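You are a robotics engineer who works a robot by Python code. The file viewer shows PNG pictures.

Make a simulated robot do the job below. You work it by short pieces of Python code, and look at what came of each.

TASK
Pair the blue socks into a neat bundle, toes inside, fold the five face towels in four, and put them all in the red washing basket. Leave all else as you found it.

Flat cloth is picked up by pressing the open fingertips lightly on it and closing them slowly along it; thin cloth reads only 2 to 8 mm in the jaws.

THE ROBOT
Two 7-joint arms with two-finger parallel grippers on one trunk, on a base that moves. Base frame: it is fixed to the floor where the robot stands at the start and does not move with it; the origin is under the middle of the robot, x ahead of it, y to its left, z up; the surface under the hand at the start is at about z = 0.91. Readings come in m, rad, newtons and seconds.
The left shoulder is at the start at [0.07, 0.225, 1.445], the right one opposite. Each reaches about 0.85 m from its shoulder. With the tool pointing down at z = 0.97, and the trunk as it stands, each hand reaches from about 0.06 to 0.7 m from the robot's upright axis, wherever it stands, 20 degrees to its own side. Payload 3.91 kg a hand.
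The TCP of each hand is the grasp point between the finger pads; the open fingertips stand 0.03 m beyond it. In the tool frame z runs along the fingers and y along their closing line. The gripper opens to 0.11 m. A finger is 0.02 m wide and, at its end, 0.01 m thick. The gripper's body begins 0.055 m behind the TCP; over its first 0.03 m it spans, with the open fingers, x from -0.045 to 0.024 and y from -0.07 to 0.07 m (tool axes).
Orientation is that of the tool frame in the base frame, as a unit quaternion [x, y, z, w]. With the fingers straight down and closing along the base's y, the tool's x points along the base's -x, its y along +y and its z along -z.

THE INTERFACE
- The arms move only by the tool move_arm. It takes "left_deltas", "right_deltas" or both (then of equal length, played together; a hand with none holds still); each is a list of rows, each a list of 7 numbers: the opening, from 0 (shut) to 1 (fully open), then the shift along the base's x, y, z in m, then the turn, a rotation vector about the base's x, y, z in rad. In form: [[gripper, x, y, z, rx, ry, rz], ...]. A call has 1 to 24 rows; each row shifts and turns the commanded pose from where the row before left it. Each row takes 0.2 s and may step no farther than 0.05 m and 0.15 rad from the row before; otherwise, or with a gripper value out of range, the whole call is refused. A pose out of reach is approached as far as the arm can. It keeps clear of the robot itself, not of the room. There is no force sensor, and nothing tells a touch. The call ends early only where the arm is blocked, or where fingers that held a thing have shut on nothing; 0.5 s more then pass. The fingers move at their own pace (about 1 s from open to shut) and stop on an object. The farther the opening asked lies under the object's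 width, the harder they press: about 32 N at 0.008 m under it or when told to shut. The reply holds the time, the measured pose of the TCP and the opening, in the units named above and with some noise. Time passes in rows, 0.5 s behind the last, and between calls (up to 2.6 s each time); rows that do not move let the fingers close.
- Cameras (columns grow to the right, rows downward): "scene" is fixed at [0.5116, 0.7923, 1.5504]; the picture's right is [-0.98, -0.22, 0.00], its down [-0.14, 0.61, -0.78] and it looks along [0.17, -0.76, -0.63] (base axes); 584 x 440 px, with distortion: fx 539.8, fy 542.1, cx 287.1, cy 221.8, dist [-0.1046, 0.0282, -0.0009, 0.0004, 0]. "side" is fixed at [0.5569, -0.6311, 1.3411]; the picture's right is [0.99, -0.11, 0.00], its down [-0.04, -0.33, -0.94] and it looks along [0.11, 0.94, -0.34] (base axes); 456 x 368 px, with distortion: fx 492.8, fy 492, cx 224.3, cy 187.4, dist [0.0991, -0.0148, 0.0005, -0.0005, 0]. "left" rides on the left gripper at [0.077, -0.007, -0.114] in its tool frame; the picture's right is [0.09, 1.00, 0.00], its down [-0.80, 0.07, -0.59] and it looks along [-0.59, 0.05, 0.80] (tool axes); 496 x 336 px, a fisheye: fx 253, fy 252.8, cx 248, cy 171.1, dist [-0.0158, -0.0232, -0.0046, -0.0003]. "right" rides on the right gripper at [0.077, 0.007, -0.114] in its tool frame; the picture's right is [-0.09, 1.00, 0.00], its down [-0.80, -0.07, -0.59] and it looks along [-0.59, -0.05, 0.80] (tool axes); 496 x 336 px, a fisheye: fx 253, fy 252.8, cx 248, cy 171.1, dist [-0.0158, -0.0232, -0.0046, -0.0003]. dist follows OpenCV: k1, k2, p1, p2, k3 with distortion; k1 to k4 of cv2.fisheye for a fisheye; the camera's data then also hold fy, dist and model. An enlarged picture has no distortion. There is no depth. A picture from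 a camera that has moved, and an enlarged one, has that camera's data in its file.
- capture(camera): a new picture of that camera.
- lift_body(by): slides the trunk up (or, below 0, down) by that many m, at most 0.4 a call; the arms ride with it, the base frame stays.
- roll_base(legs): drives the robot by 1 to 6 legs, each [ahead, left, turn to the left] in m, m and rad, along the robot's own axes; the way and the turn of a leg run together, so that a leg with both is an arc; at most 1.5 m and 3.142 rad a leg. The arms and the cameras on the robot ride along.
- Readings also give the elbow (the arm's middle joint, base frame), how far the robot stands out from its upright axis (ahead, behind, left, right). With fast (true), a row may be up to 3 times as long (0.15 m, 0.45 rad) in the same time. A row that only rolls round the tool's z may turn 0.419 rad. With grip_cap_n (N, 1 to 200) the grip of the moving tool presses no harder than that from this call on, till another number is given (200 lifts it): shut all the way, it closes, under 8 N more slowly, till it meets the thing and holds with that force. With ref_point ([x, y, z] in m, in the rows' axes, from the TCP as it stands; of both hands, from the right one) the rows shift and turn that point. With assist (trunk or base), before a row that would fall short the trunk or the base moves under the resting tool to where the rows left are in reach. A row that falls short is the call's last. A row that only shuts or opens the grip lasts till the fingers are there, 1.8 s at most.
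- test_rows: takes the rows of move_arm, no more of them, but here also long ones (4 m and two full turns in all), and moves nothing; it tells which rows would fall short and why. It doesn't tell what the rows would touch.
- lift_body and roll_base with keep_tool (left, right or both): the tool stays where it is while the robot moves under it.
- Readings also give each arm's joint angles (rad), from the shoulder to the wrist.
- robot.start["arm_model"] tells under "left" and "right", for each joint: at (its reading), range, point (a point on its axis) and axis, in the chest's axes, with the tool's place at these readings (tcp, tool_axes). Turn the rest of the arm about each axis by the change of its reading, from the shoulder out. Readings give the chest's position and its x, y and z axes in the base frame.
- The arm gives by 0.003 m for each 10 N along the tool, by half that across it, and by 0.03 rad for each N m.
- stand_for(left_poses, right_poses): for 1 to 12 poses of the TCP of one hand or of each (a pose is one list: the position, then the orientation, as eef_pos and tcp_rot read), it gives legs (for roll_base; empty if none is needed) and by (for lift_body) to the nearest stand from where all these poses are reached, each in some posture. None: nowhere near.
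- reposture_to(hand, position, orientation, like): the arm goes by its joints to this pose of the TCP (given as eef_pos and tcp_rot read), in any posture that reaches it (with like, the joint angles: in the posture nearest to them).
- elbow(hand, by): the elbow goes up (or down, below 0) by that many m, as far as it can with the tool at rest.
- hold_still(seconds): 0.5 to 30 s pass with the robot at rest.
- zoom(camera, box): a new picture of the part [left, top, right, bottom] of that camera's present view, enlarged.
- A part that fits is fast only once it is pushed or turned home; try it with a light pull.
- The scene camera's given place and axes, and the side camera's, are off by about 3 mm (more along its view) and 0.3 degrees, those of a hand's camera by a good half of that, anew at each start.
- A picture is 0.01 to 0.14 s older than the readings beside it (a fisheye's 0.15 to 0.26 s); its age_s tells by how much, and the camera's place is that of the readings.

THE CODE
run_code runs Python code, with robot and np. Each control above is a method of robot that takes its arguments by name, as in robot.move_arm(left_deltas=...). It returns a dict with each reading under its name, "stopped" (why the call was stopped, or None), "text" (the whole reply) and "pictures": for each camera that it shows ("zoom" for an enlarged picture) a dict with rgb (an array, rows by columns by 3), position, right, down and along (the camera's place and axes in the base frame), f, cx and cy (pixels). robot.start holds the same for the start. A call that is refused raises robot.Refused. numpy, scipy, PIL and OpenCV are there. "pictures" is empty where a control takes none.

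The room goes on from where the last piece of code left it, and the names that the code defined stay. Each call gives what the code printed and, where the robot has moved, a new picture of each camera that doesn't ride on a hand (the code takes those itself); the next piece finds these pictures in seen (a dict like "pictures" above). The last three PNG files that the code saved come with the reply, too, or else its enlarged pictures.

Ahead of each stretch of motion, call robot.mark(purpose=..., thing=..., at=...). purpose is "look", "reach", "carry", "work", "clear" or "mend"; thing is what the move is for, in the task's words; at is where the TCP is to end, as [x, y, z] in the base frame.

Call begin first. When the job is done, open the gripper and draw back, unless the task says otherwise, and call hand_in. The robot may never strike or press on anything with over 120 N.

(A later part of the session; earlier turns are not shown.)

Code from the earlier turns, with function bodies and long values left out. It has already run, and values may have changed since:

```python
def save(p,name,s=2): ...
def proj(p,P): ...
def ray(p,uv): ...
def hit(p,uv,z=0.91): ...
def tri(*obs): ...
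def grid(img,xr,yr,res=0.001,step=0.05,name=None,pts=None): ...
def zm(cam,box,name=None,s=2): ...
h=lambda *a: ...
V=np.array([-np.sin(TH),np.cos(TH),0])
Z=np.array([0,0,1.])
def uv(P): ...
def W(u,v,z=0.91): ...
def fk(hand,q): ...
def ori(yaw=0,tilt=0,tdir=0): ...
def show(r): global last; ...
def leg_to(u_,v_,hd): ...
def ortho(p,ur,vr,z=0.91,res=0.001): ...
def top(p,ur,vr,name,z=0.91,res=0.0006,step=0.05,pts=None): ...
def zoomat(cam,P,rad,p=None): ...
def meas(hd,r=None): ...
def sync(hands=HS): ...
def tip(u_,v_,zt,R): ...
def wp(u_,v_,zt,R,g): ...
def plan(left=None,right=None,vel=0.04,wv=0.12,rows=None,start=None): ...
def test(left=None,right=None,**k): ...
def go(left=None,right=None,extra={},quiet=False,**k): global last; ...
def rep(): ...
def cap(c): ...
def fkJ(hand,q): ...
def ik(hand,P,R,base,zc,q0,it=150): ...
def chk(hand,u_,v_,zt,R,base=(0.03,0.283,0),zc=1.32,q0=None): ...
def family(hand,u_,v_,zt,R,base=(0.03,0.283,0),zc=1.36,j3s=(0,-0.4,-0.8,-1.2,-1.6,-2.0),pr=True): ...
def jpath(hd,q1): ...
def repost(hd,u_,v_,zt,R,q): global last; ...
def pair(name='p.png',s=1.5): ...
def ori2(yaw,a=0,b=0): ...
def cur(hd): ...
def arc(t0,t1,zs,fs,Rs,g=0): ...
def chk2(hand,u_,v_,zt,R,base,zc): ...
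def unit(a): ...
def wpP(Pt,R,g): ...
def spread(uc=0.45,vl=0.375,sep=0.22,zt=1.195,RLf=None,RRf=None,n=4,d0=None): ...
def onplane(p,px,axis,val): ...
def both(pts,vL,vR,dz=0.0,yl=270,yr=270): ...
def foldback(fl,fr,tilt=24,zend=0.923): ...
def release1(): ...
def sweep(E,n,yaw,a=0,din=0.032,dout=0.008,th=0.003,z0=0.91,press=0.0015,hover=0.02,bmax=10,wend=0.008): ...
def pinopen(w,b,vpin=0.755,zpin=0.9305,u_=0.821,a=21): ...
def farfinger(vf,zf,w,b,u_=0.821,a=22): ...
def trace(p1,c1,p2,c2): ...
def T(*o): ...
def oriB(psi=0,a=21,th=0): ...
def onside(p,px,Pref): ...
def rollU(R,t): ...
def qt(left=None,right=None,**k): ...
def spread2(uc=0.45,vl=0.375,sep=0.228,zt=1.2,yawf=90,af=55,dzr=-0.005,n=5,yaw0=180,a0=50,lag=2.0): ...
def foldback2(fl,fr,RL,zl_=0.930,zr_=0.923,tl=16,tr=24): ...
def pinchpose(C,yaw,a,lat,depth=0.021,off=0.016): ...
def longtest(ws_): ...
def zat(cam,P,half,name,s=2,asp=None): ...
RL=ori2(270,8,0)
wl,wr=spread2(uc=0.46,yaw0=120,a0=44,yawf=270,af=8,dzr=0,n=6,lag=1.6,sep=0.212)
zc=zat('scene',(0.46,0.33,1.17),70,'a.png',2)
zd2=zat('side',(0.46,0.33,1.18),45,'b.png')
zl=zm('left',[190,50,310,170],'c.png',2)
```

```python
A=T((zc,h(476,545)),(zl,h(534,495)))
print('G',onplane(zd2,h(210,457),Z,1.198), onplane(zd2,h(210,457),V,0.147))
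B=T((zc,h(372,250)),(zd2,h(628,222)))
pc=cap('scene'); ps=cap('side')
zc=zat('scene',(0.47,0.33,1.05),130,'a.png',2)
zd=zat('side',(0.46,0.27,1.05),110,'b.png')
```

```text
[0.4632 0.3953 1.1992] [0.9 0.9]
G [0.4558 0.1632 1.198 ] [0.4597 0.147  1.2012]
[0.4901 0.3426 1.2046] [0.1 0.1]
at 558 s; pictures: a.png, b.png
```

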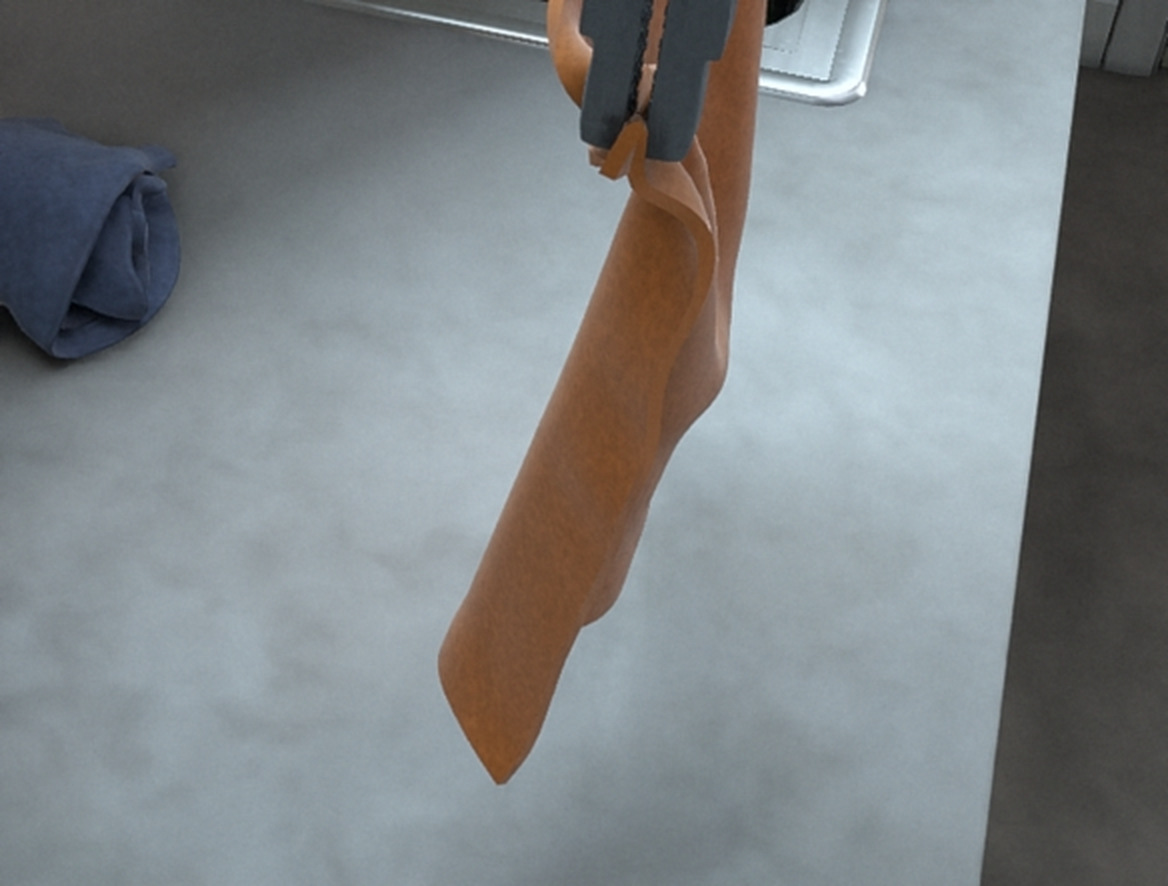

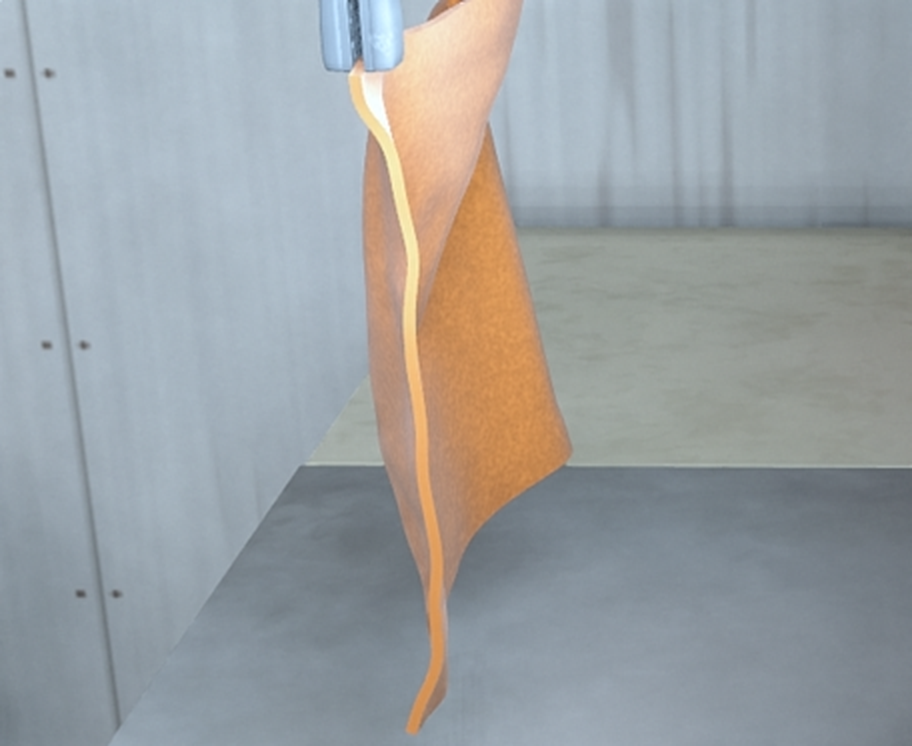

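```python
LL=T((zc,h(500,783)),(zl,h(548,198)))
print(onplane(zd,h(412,733),V,0.16))
go(left=[wp(0.464,0.383,1.180,RL,0)],right=[wp(0.464,0.153,1.196,ori(270),0)],rows=[3])
zc=zat('scene',(0.47,0.33,1.04),130,'a.png',2)
zd=zat('side',(0.46,0.27,1.04),110,'b.png')
zl=zm('left',[190,50,310,170],'c.png',2)
```

```text
[0.471  0.3967 0.9663] [1.7 1.7]
[0.4587 0.16   0.939 ]
t=558.5 zc=1.331
 l tip=[0.463, 0.3828, 1.1805] err_mm=[-0.8, -0.1, 0.5] dR=0.007 w=0.0042 q=[2.66, 0.7, -2.31, 2.22, -1.33, 0.66, 1.59] elb=[0.36, 0.62, 1.54]
 r tip=[0.4638, 0.1535, 1.196] err_mm=[-0.3, 0.6, 0.0] dR=0.007 w=0.0024 q=[2.34, 0.14, -1.97, 1.67, -1.22, 0.72, -1.99] elb=[0.23, -0.04, 1.53]
at 560 s; pictures: scene, side, a.png, b.png, c.png
```

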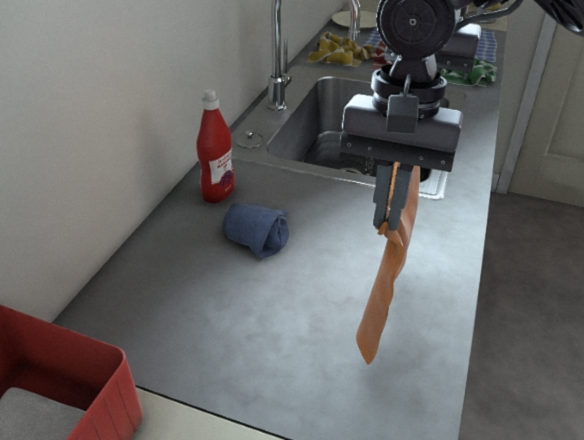

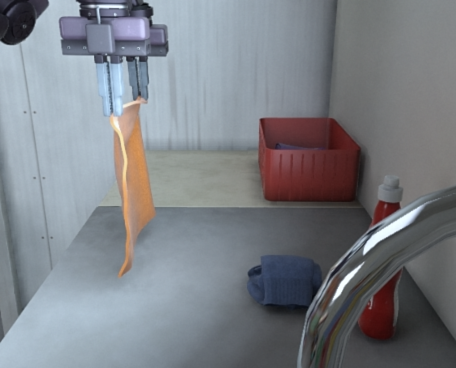

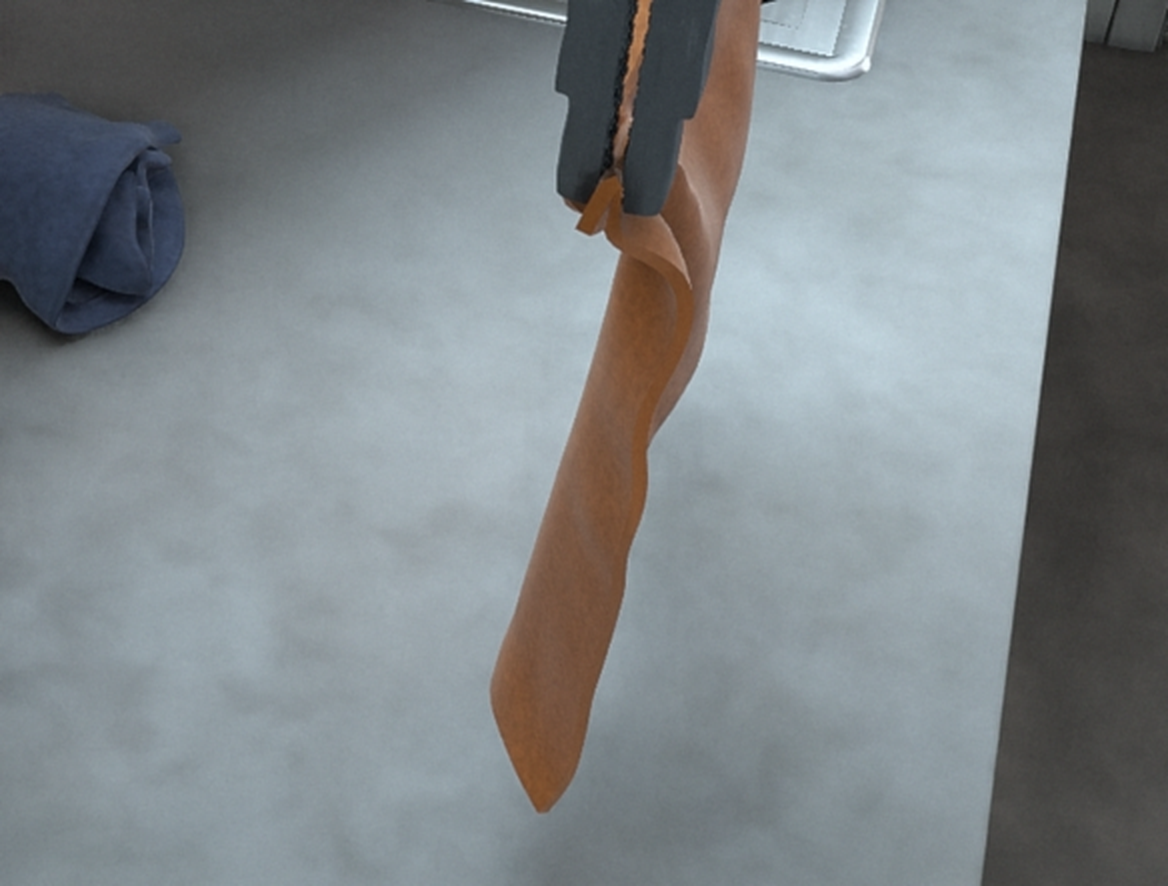

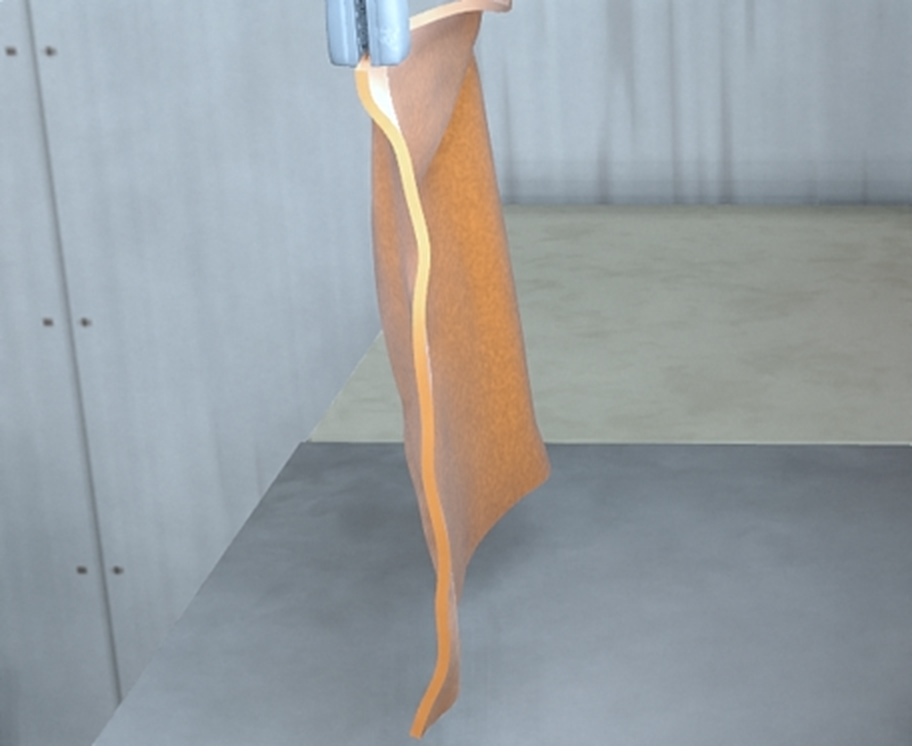

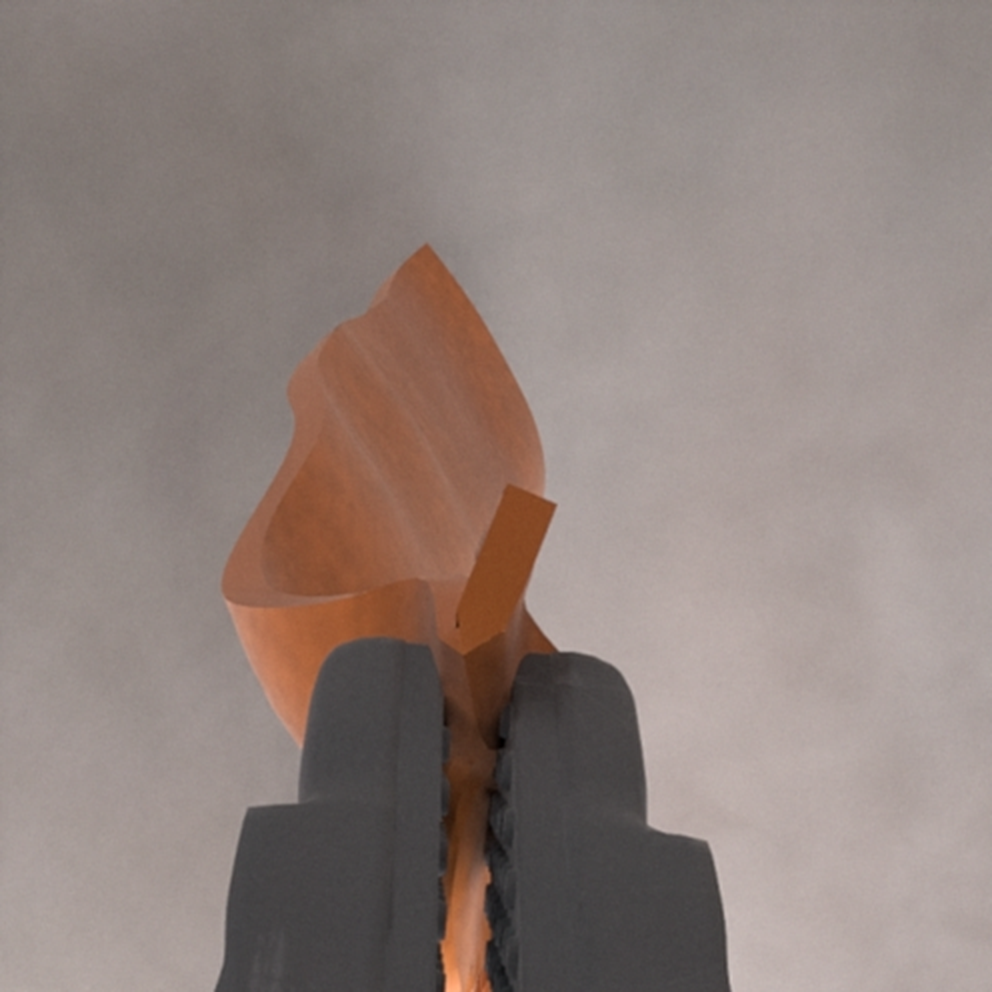

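```python
l2=[wp(0.469,0.385,1.156,RL,0),wp(0.505,0.386,1.120,RL,0),wp(0.615,0.386,1.022,rollU(RL,8),0)]
r2=[wp(0.469,0.155,1.178,ori(270),0),wp(0.505,0.155,1.142,ori(270),0),wp(0.615,0.155,1.043,ori(270,11,0),0)]
print(qt(left=l2,right=r2,rows=[2,3,5]))
robot.mark(purpose='work',thing='orange face towel, first fold',at=W(0.615,0.386,1.022).tolist())
go(left=l2,right=r2,rows=[2,3,5])
zc=zat('scene',(0.54,0.28,0.93),150,'a.png',2)
zd=zat('side',(0.54,0.27,0.97),110,'b.png')
top(zc,(0.40,0.70),(0.08,0.46),'c.png',z=0.912,res=0.0005)
```

```text
every row is in reach
t=563.3 zc=1.331
 l tip=[0.6149, 0.3864, 1.0211] err_mm=[0.1, 0.5, -0.8] dR=0.008 w=0.0042 q=[2.06, 0.69, -2.32, 1.77, -1.2, 0.12, 1.34] elb=[0.45, 0.58, 1.43]
 r tip=[0.6159, 0.156, 1.0423] err_mm=[1.2, 1.1, -0.6] dR=0.009 w=0.0024 q=[1.95, -0.13, -2.22, 1.18, -0.93, 0.44, -2.09] elb=[0.31, 0.02, 1.43]
at 564 s; pictures: scene, side, a.png, b.png, c.png
```

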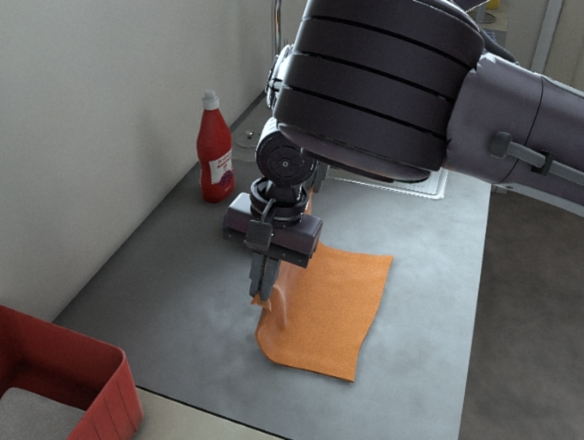

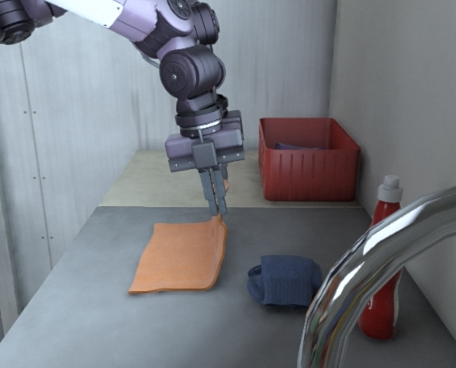

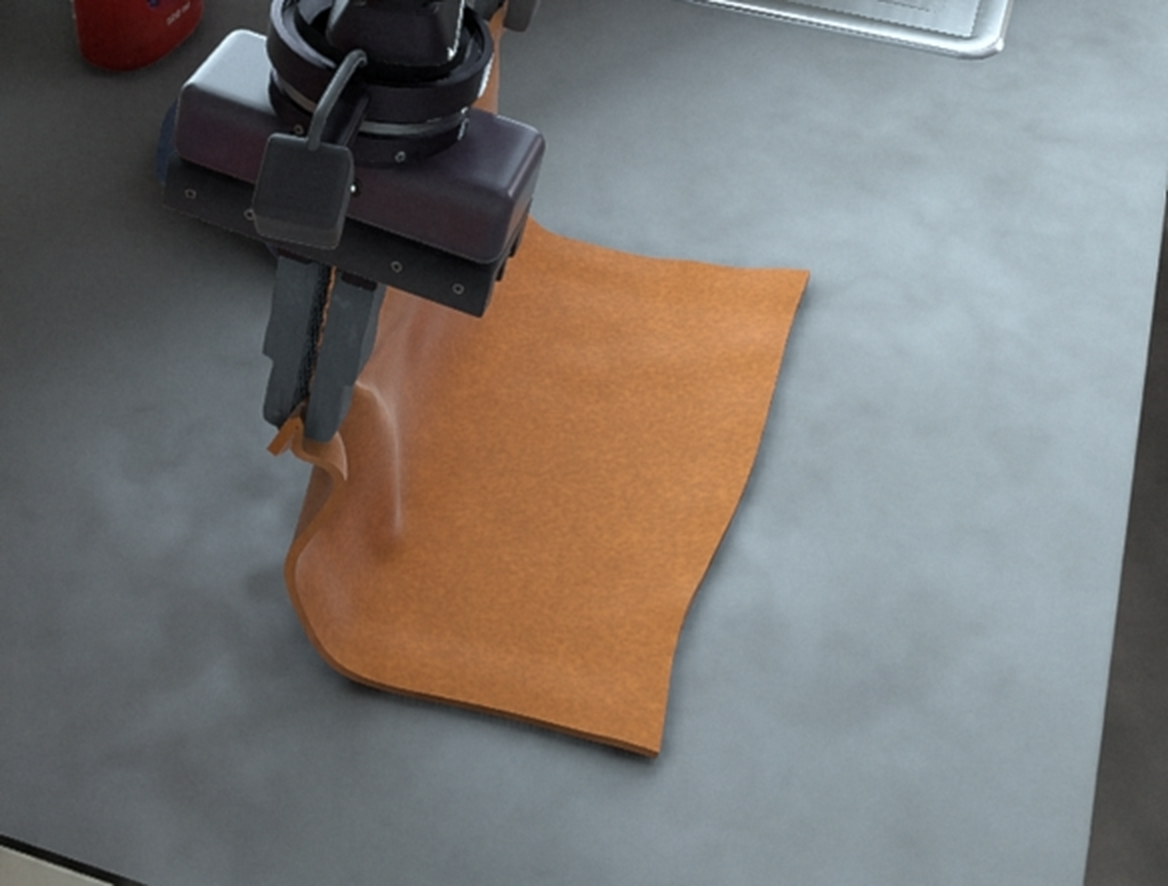

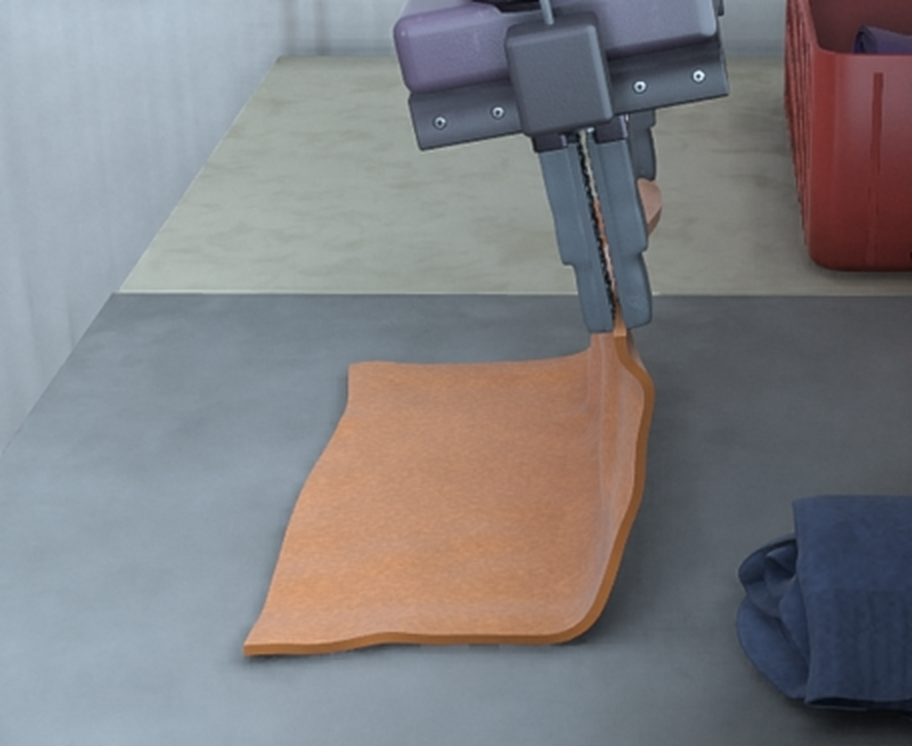

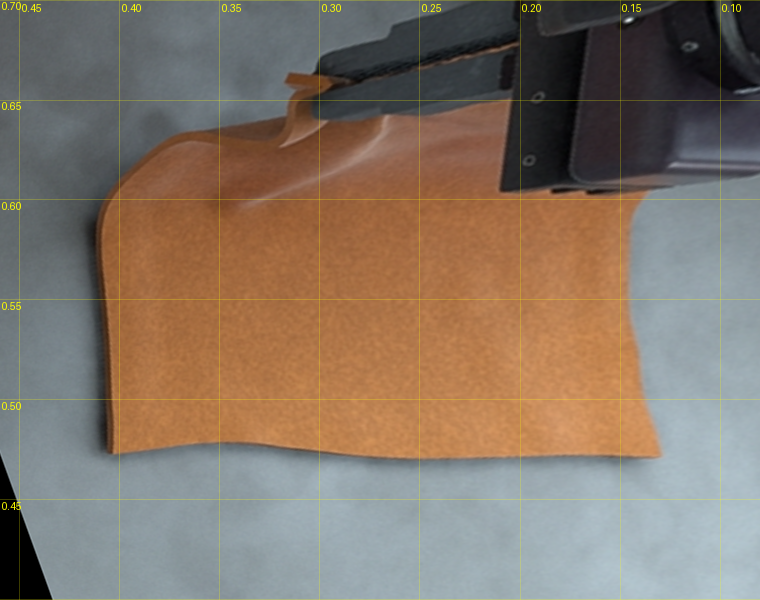

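```python
c1=T((zc,h(657,749)),(zd,h(350,364))); c2=T((zc,h(808,271)),(zd,h(245,645)))
wl,wr=foldback2((0.502,0.389),(0.477,0.157),RL,zl_=0.924,zr_=0.923,tl=24,tr=24)
for a,b in zip(wl,wr):
    A=uv(a[0]+0.03*a[1][:,2]);B=uv(b[0]+0.03*b[1][:,2]); print(np.round(A,3),np.round(B,3),round(np.linalg.norm(A-B),3))
t_=qt(left=wl,right=wr,rows=[2,3,4]); print(t_)
if 'every row' in t_:
    go(left=wl,right=wr,rows=[2,3,4])
    zc=zat('scene',(0.54,0.28,0.93),150,'a.png',2)
    zd=zat('side',(0.54,0.27,0.94),110,'b.png')
    pl,pr=pair('c.png')
```

```text
[0.4732 0.4048 0.9148] [0.3 0.3]
[0.4711 0.1345 0.9157] [0.5 0.5]
[0.587 0.387 1.012] [0.58  0.159 1.031] 0.228
[0.54  0.388 0.972] [0.524 0.158 0.982] 0.231
[0.502 0.389 0.924] [0.477 0.157 0.923] 0.233
every row is in reach
t=566.1 zc=1.331
 l tip=[0.5006, 0.3879, 0.9253] err_mm=[-1.4, -0.9, 1.4] dR=0.007 w=0.0042 q=[1.75, 0.68, -2.31, 2.17, -1.2, -0.6, 1.84] elb=[0.47, 0.57, 1.36]
 r tip=[0.4758, 0.1579, 0.9239] err_mm=[-1.2, 1.0, 0.9] dR=0.004 w=0.0024 q=[1.78, 0.11, -2.26, 1.86, -0.78, -0.38, -1.83] elb=[0.3, -0.06, 1.38]
at 566 s; pictures: scene, side, a.png, b.png, c.png
```

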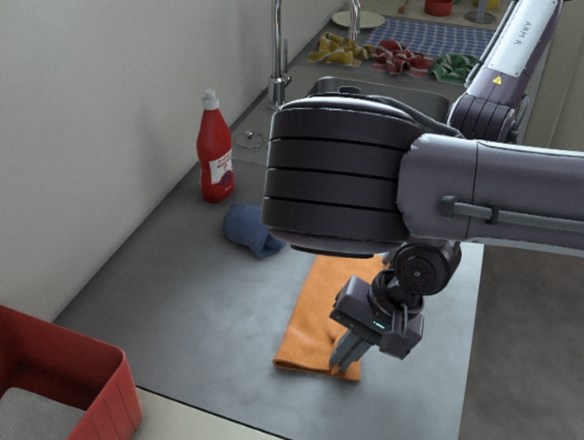

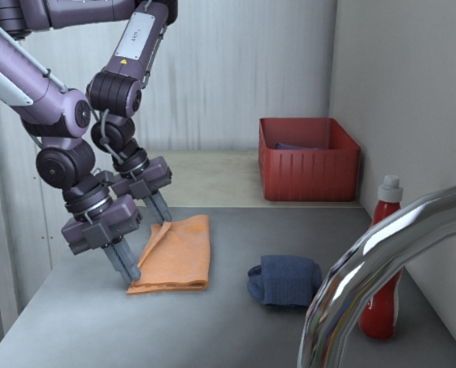

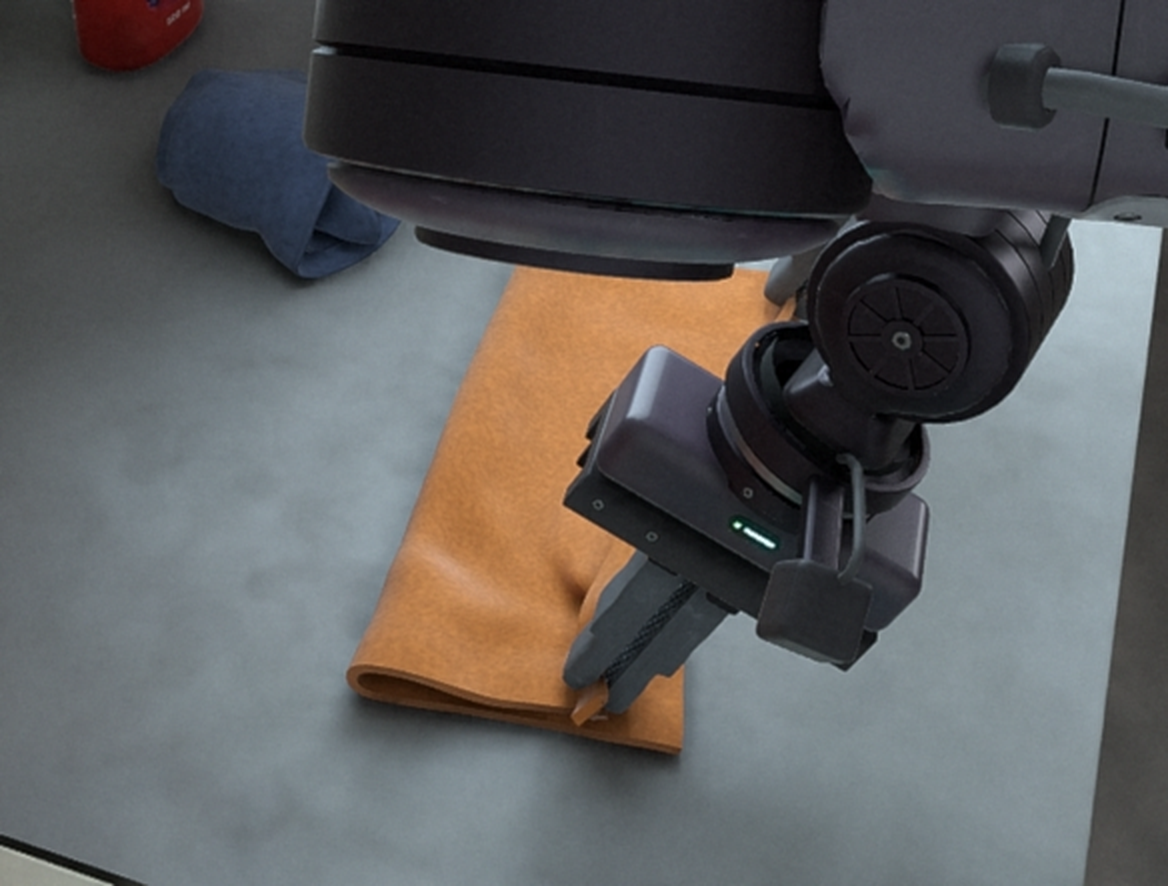

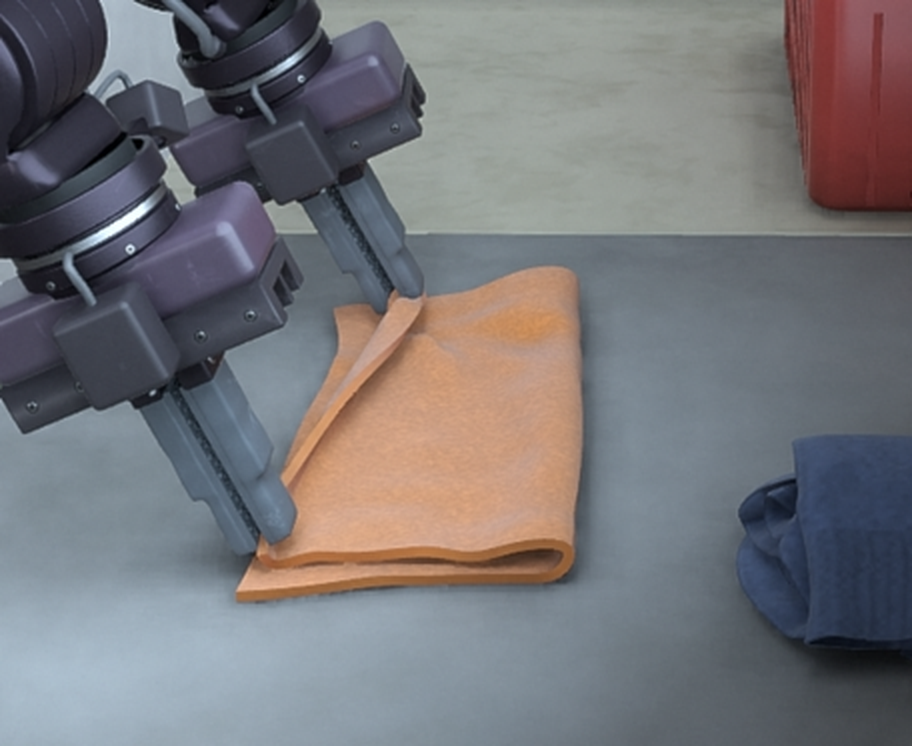

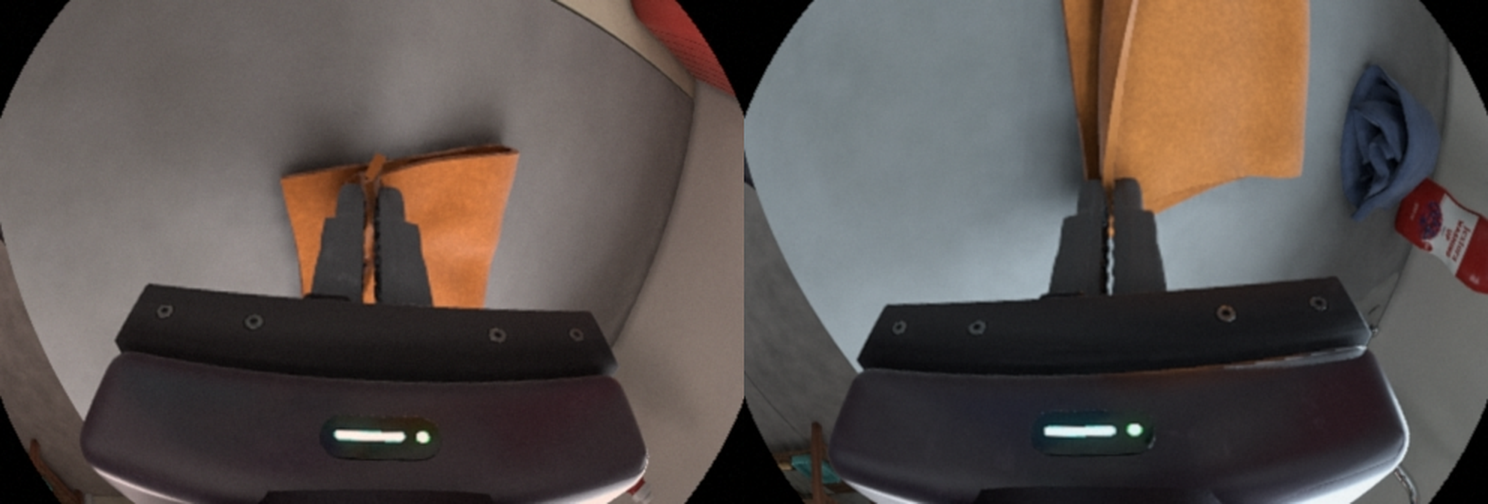

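```python
robot.mark(purpose='clear',thing='orange face towel',at=W(0.488,0.385,0.965).tolist())
wl=[wp(0.499,0.389,0.930,rollU(RL,24),0.036),wp(0.497,0.389,0.932,rollU(RL,24),0.036),wp(0.484,0.385,0.968,rollU(RL,18),0.036)]
wr=[wp(0.474,0.157,0.930,ori(270,24,0),0.036),wp(0.473,0.157,0.932,ori(270,24,0),0.036),wp(0.465,0.145,0.975,ori(270,18,0),0.036)]
go(left=wl,right=wr,rows=[2,1,2])
zd=zat('side',(0.54,0.27,0.94),110,'b.png')
zc=zat('scene',(0.54,0.28,0.93),150,'a.png',2)
pl,pr=pair('c.png')
```

```text
t=568.0 zc=1.331
 l tip=[0.4835, 0.3856, 0.969] err_mm=[-0.6, 0.7, 0.9] dR=0.004 w=0.0360 q=[1.86, 0.74, -2.22, 2.26, -1.3, -0.39, 1.84] elb=[0.46, 0.59, 1.38]
 r tip=[0.4641, 0.1449, 0.9761] err_mm=[-0.9, -0.1, 1.1] dR=0.002 w=0.0363 q=[1.91, 0.2, -2.17, 1.93, -0.89, -0.17, -1.82] elb=[0.28, -0.08, 1.42]
at 568 s; pictures: scene, side, b.png, a.png, c.png
```

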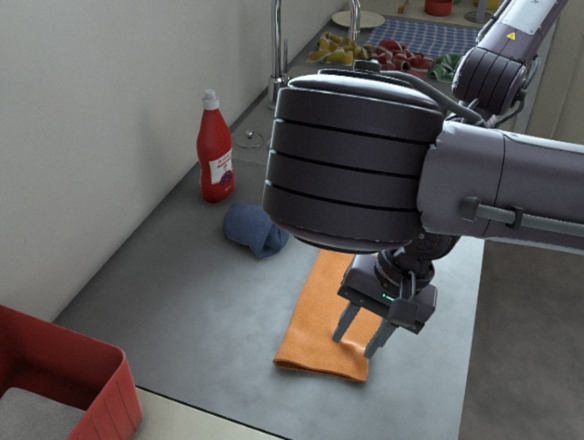

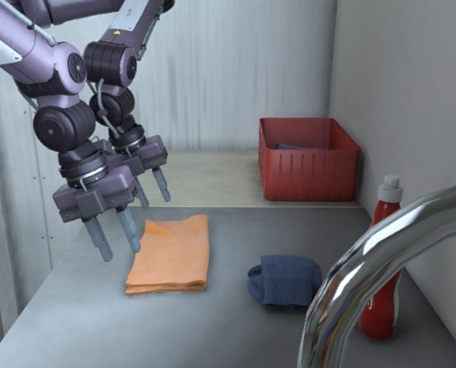

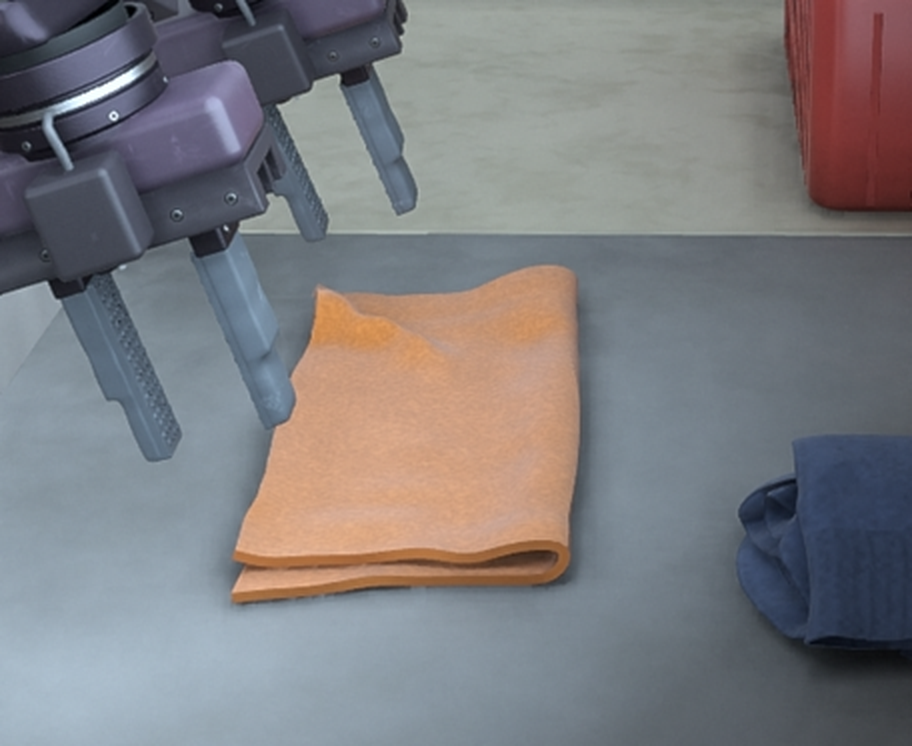

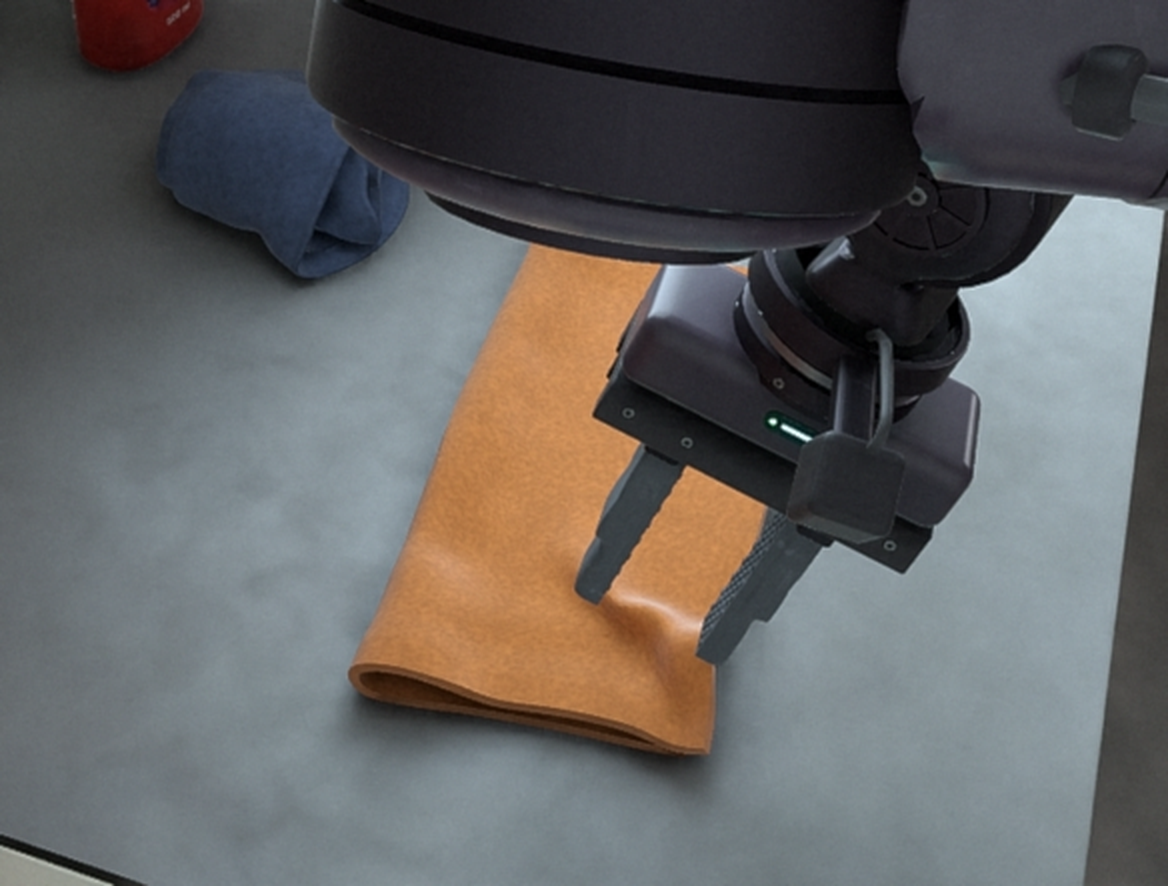

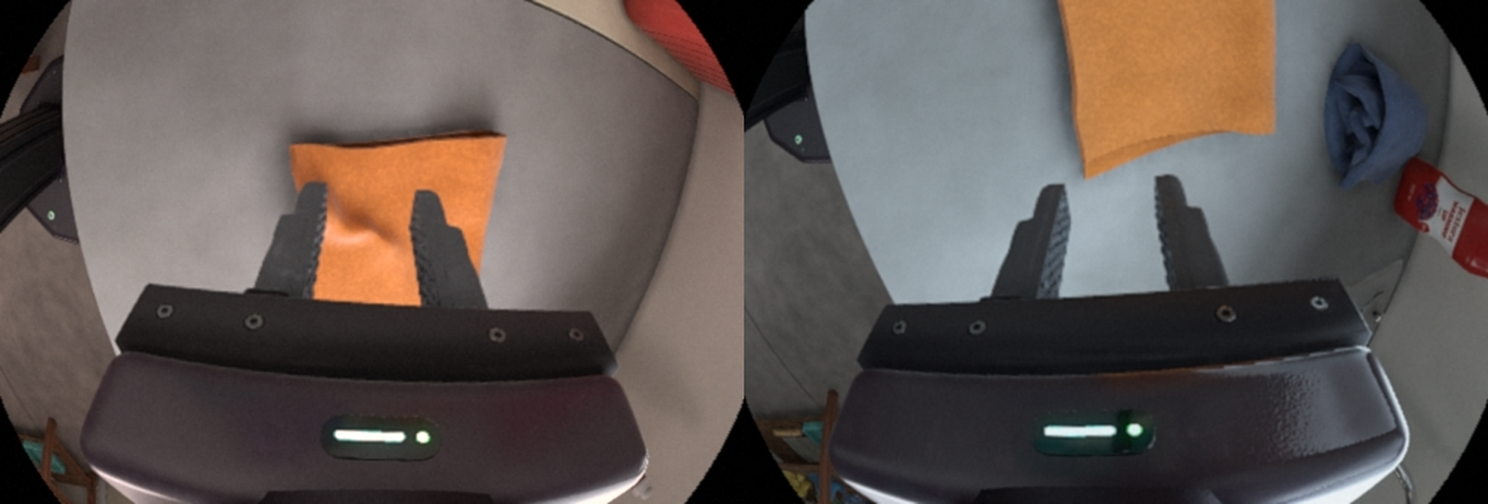

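```python
wl=[wp(0.50,0.29,1.005,ori2(225,15,0),0.045),wp(0.525,0.155,0.985,ori2(177,21,-3),0.054)]
wr=[wp(0.46,0.03,1.06,ori2(266,38,0),0.036),wp(0.47,-0.03,1.11,ori2(262,62,0),0.036)]
t_=qt(left=wl,right=wr); print(t_)
if 'every row' in t_:
    robot.mark(purpose='reach',thing='orange face towel, end of the strip',at=W(0.533,0.17,0.915).tolist())
    go(left=wl,right=wr)
    zd=zat('side',(0.54,0.22,0.93),90,'b.png')
    pl=cap('left'); top(pl,(0.42,0.66),(0.08,0.32),'a.png',z=0.917,res=0.0003,step=0.02)
```

```text
every row is in reach
t=572.0 zc=1.331
 l tip=[0.5246, 0.1546, 0.9852] err_mm=[-0.4, -0.4, 0.2] dR=0.002 w=0.0540 q=[1.94, 0.02, -2.21, 1.7, -1.08, -0.04, 0.37] elb=[0.45, 0.38, 1.43]
 r tip=[0.47, -0.0307, 1.1097] err_mm=[0.1, -0.8, -0.3] dR=0.003 w=0.0363 q=[1.79, 0.97, -2.09, 1.47, -0.61, 1.14, -2.42] elb=[0.12, -0.22, 1.36]
at 572 s; pictures: scene, side, b.png, a.png
```

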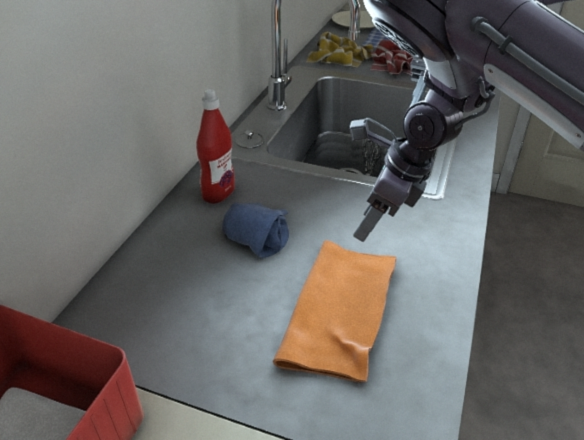

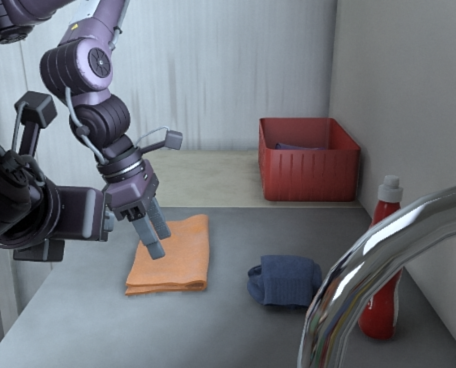

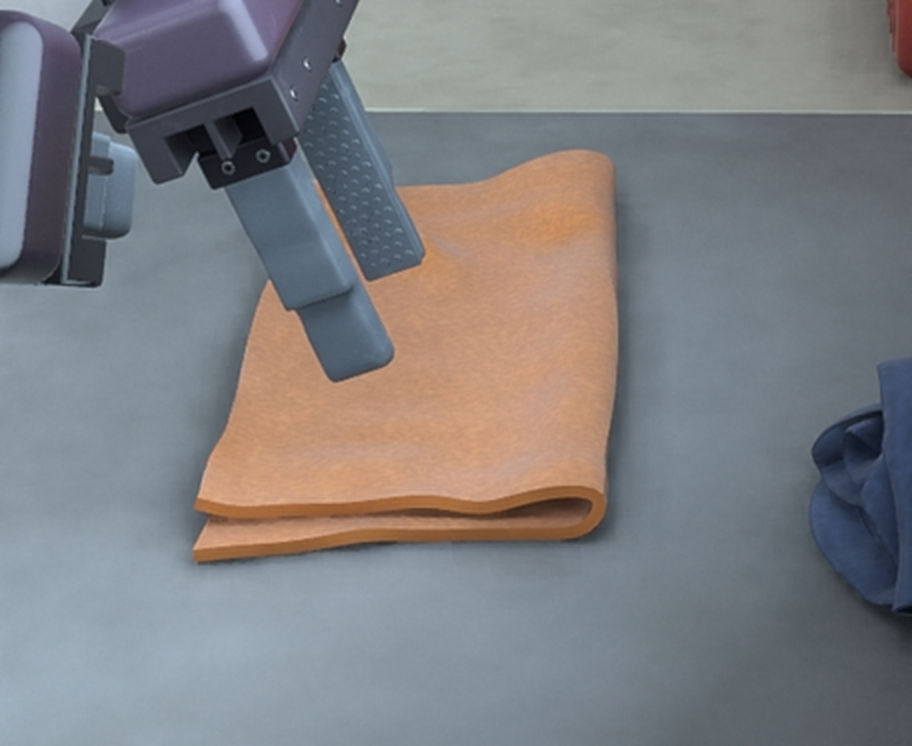

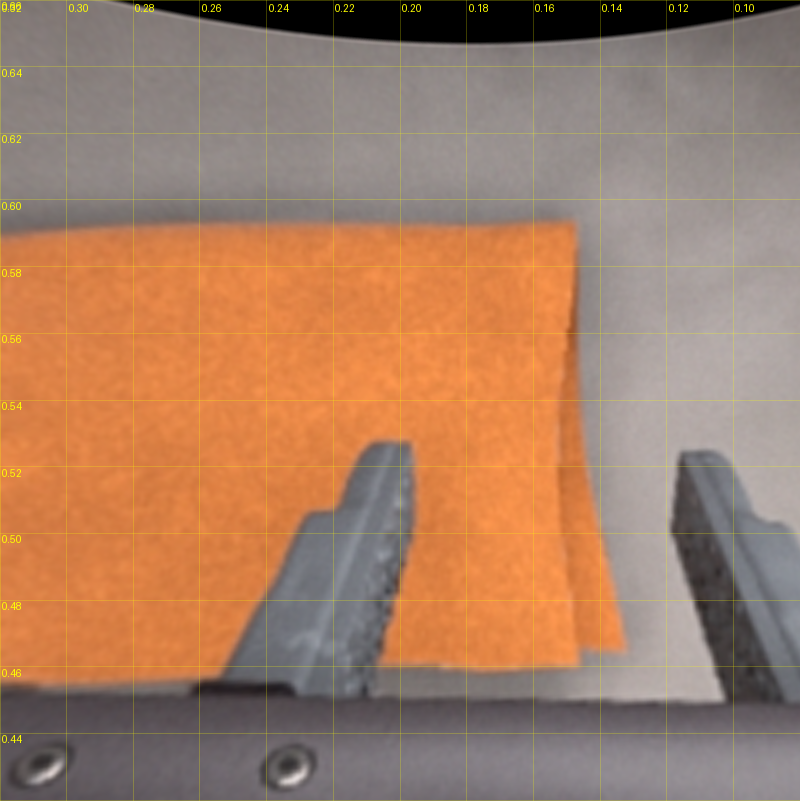

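```python
ws=sweep((0.529,0.145),(0.04,1),178,a=21,din=0.046,th=0.007)
for a in ws: print(np.round(uv(a[0]+0.03*a[1][:,2]),4),a[2])
t_=qt(left=ws+[ws[-1]],rows=[2,2,3,4,1]); print(t_)
if 'every row' in t_:
    go(left=ws+[ws[-1]],rows=[2,2,3,4,1])
    zd=zat('side',(0.54,0.19,0.93),70,'b.png')
    zl=zm('left',[150,30,350,230],'a.png',2)
```

```text
[0.5298 0.164  0.9351] 0.054
[0.5298 0.164  0.9151] 0.054
[0.5302 0.1755 0.9154] 0.031
[0.5307 0.187  0.9173] 0.0
every row is in reach
t=574.6 zc=1.330
 l tip=[0.5309, 0.1868, 0.9188] err_mm=[0.2, -0.3, 1.4] dR=0.005 w=0.0069 q=[1.71, 0.0, -2.22, 1.54, -1.2, -0.14, 0.32] elb=[0.46, 0.37, 1.36]
 r tip=[0.4695, -0.0315, 1.1099] err_mm=[-0.4, -1.5, -0.1] dR=0.003 w=0.0363 q=[1.79, 0.97, -2.09, 1.47, -0.61, 1.14, -2.42] elb=[0.12, -0.22, 1.36]
at 575 s; pictures: scene, side, b.png, a.png
```

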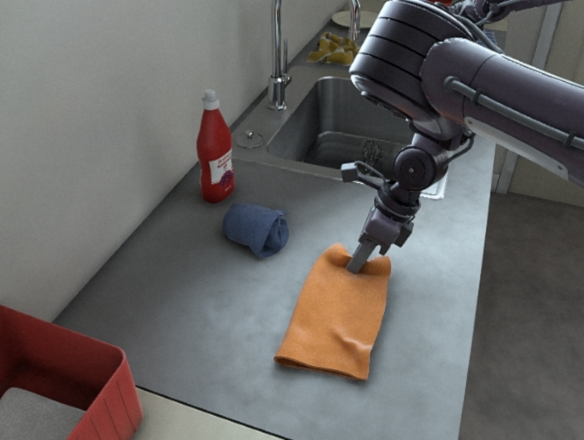

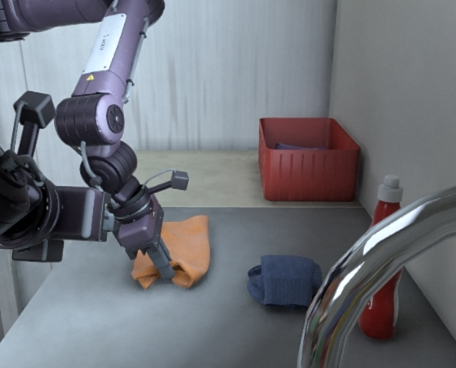

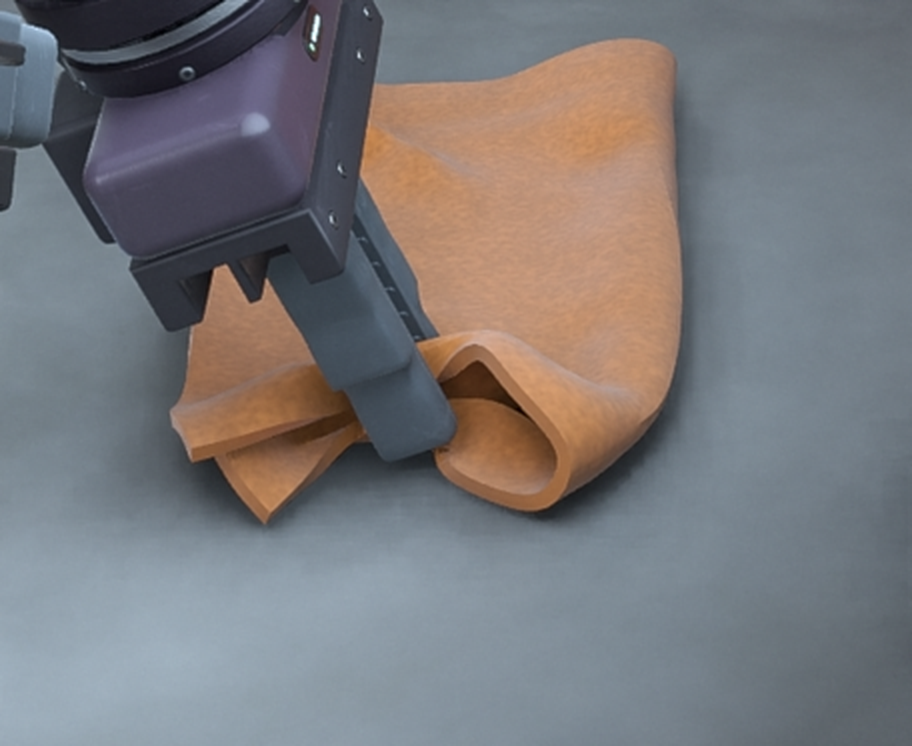

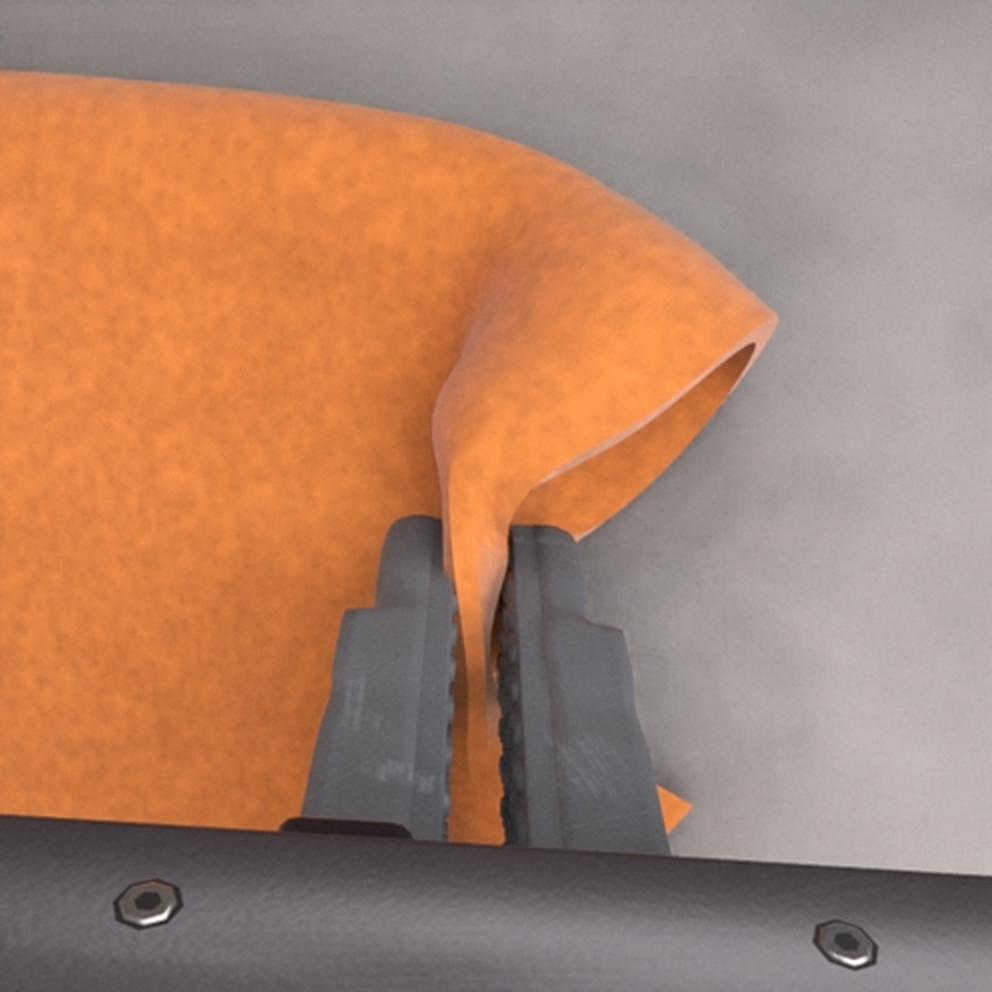

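```python
robot.mark(purpose='carry',thing='orange face towel to the red washing basket',at=W(0.66,0.46,1.305).tolist())
go(left=[wp(0.536,0.205,1.00,oriB(-1,21,0),0)],rows=[3])
zd=zat('side',(0.54,0.22,0.97),70,'b.png')
```

```text
t=575.8 zc=1.330
 l tip=[0.5359, 0.2034, 1.0003] err_mm=[-0.2, -1.9, 0.3] dR=0.010 w=0.0069 q=[1.91, 0.28, -2.12, 1.86, -1.17, -0.17, 0.3] elb=[0.47, 0.45, 1.42]
 r tip=[0.4699, -0.0324, 1.1095] err_mm=[0.0, -2.4, -0.5] dR=0.003 w=0.0363 q=[1.79, 0.97, -2.09, 1.47, -0.61, 1.14, -2.42] elb=[0.12, -0.22, 1.36]
at 576 s; pictures: scene, side, b.png
```

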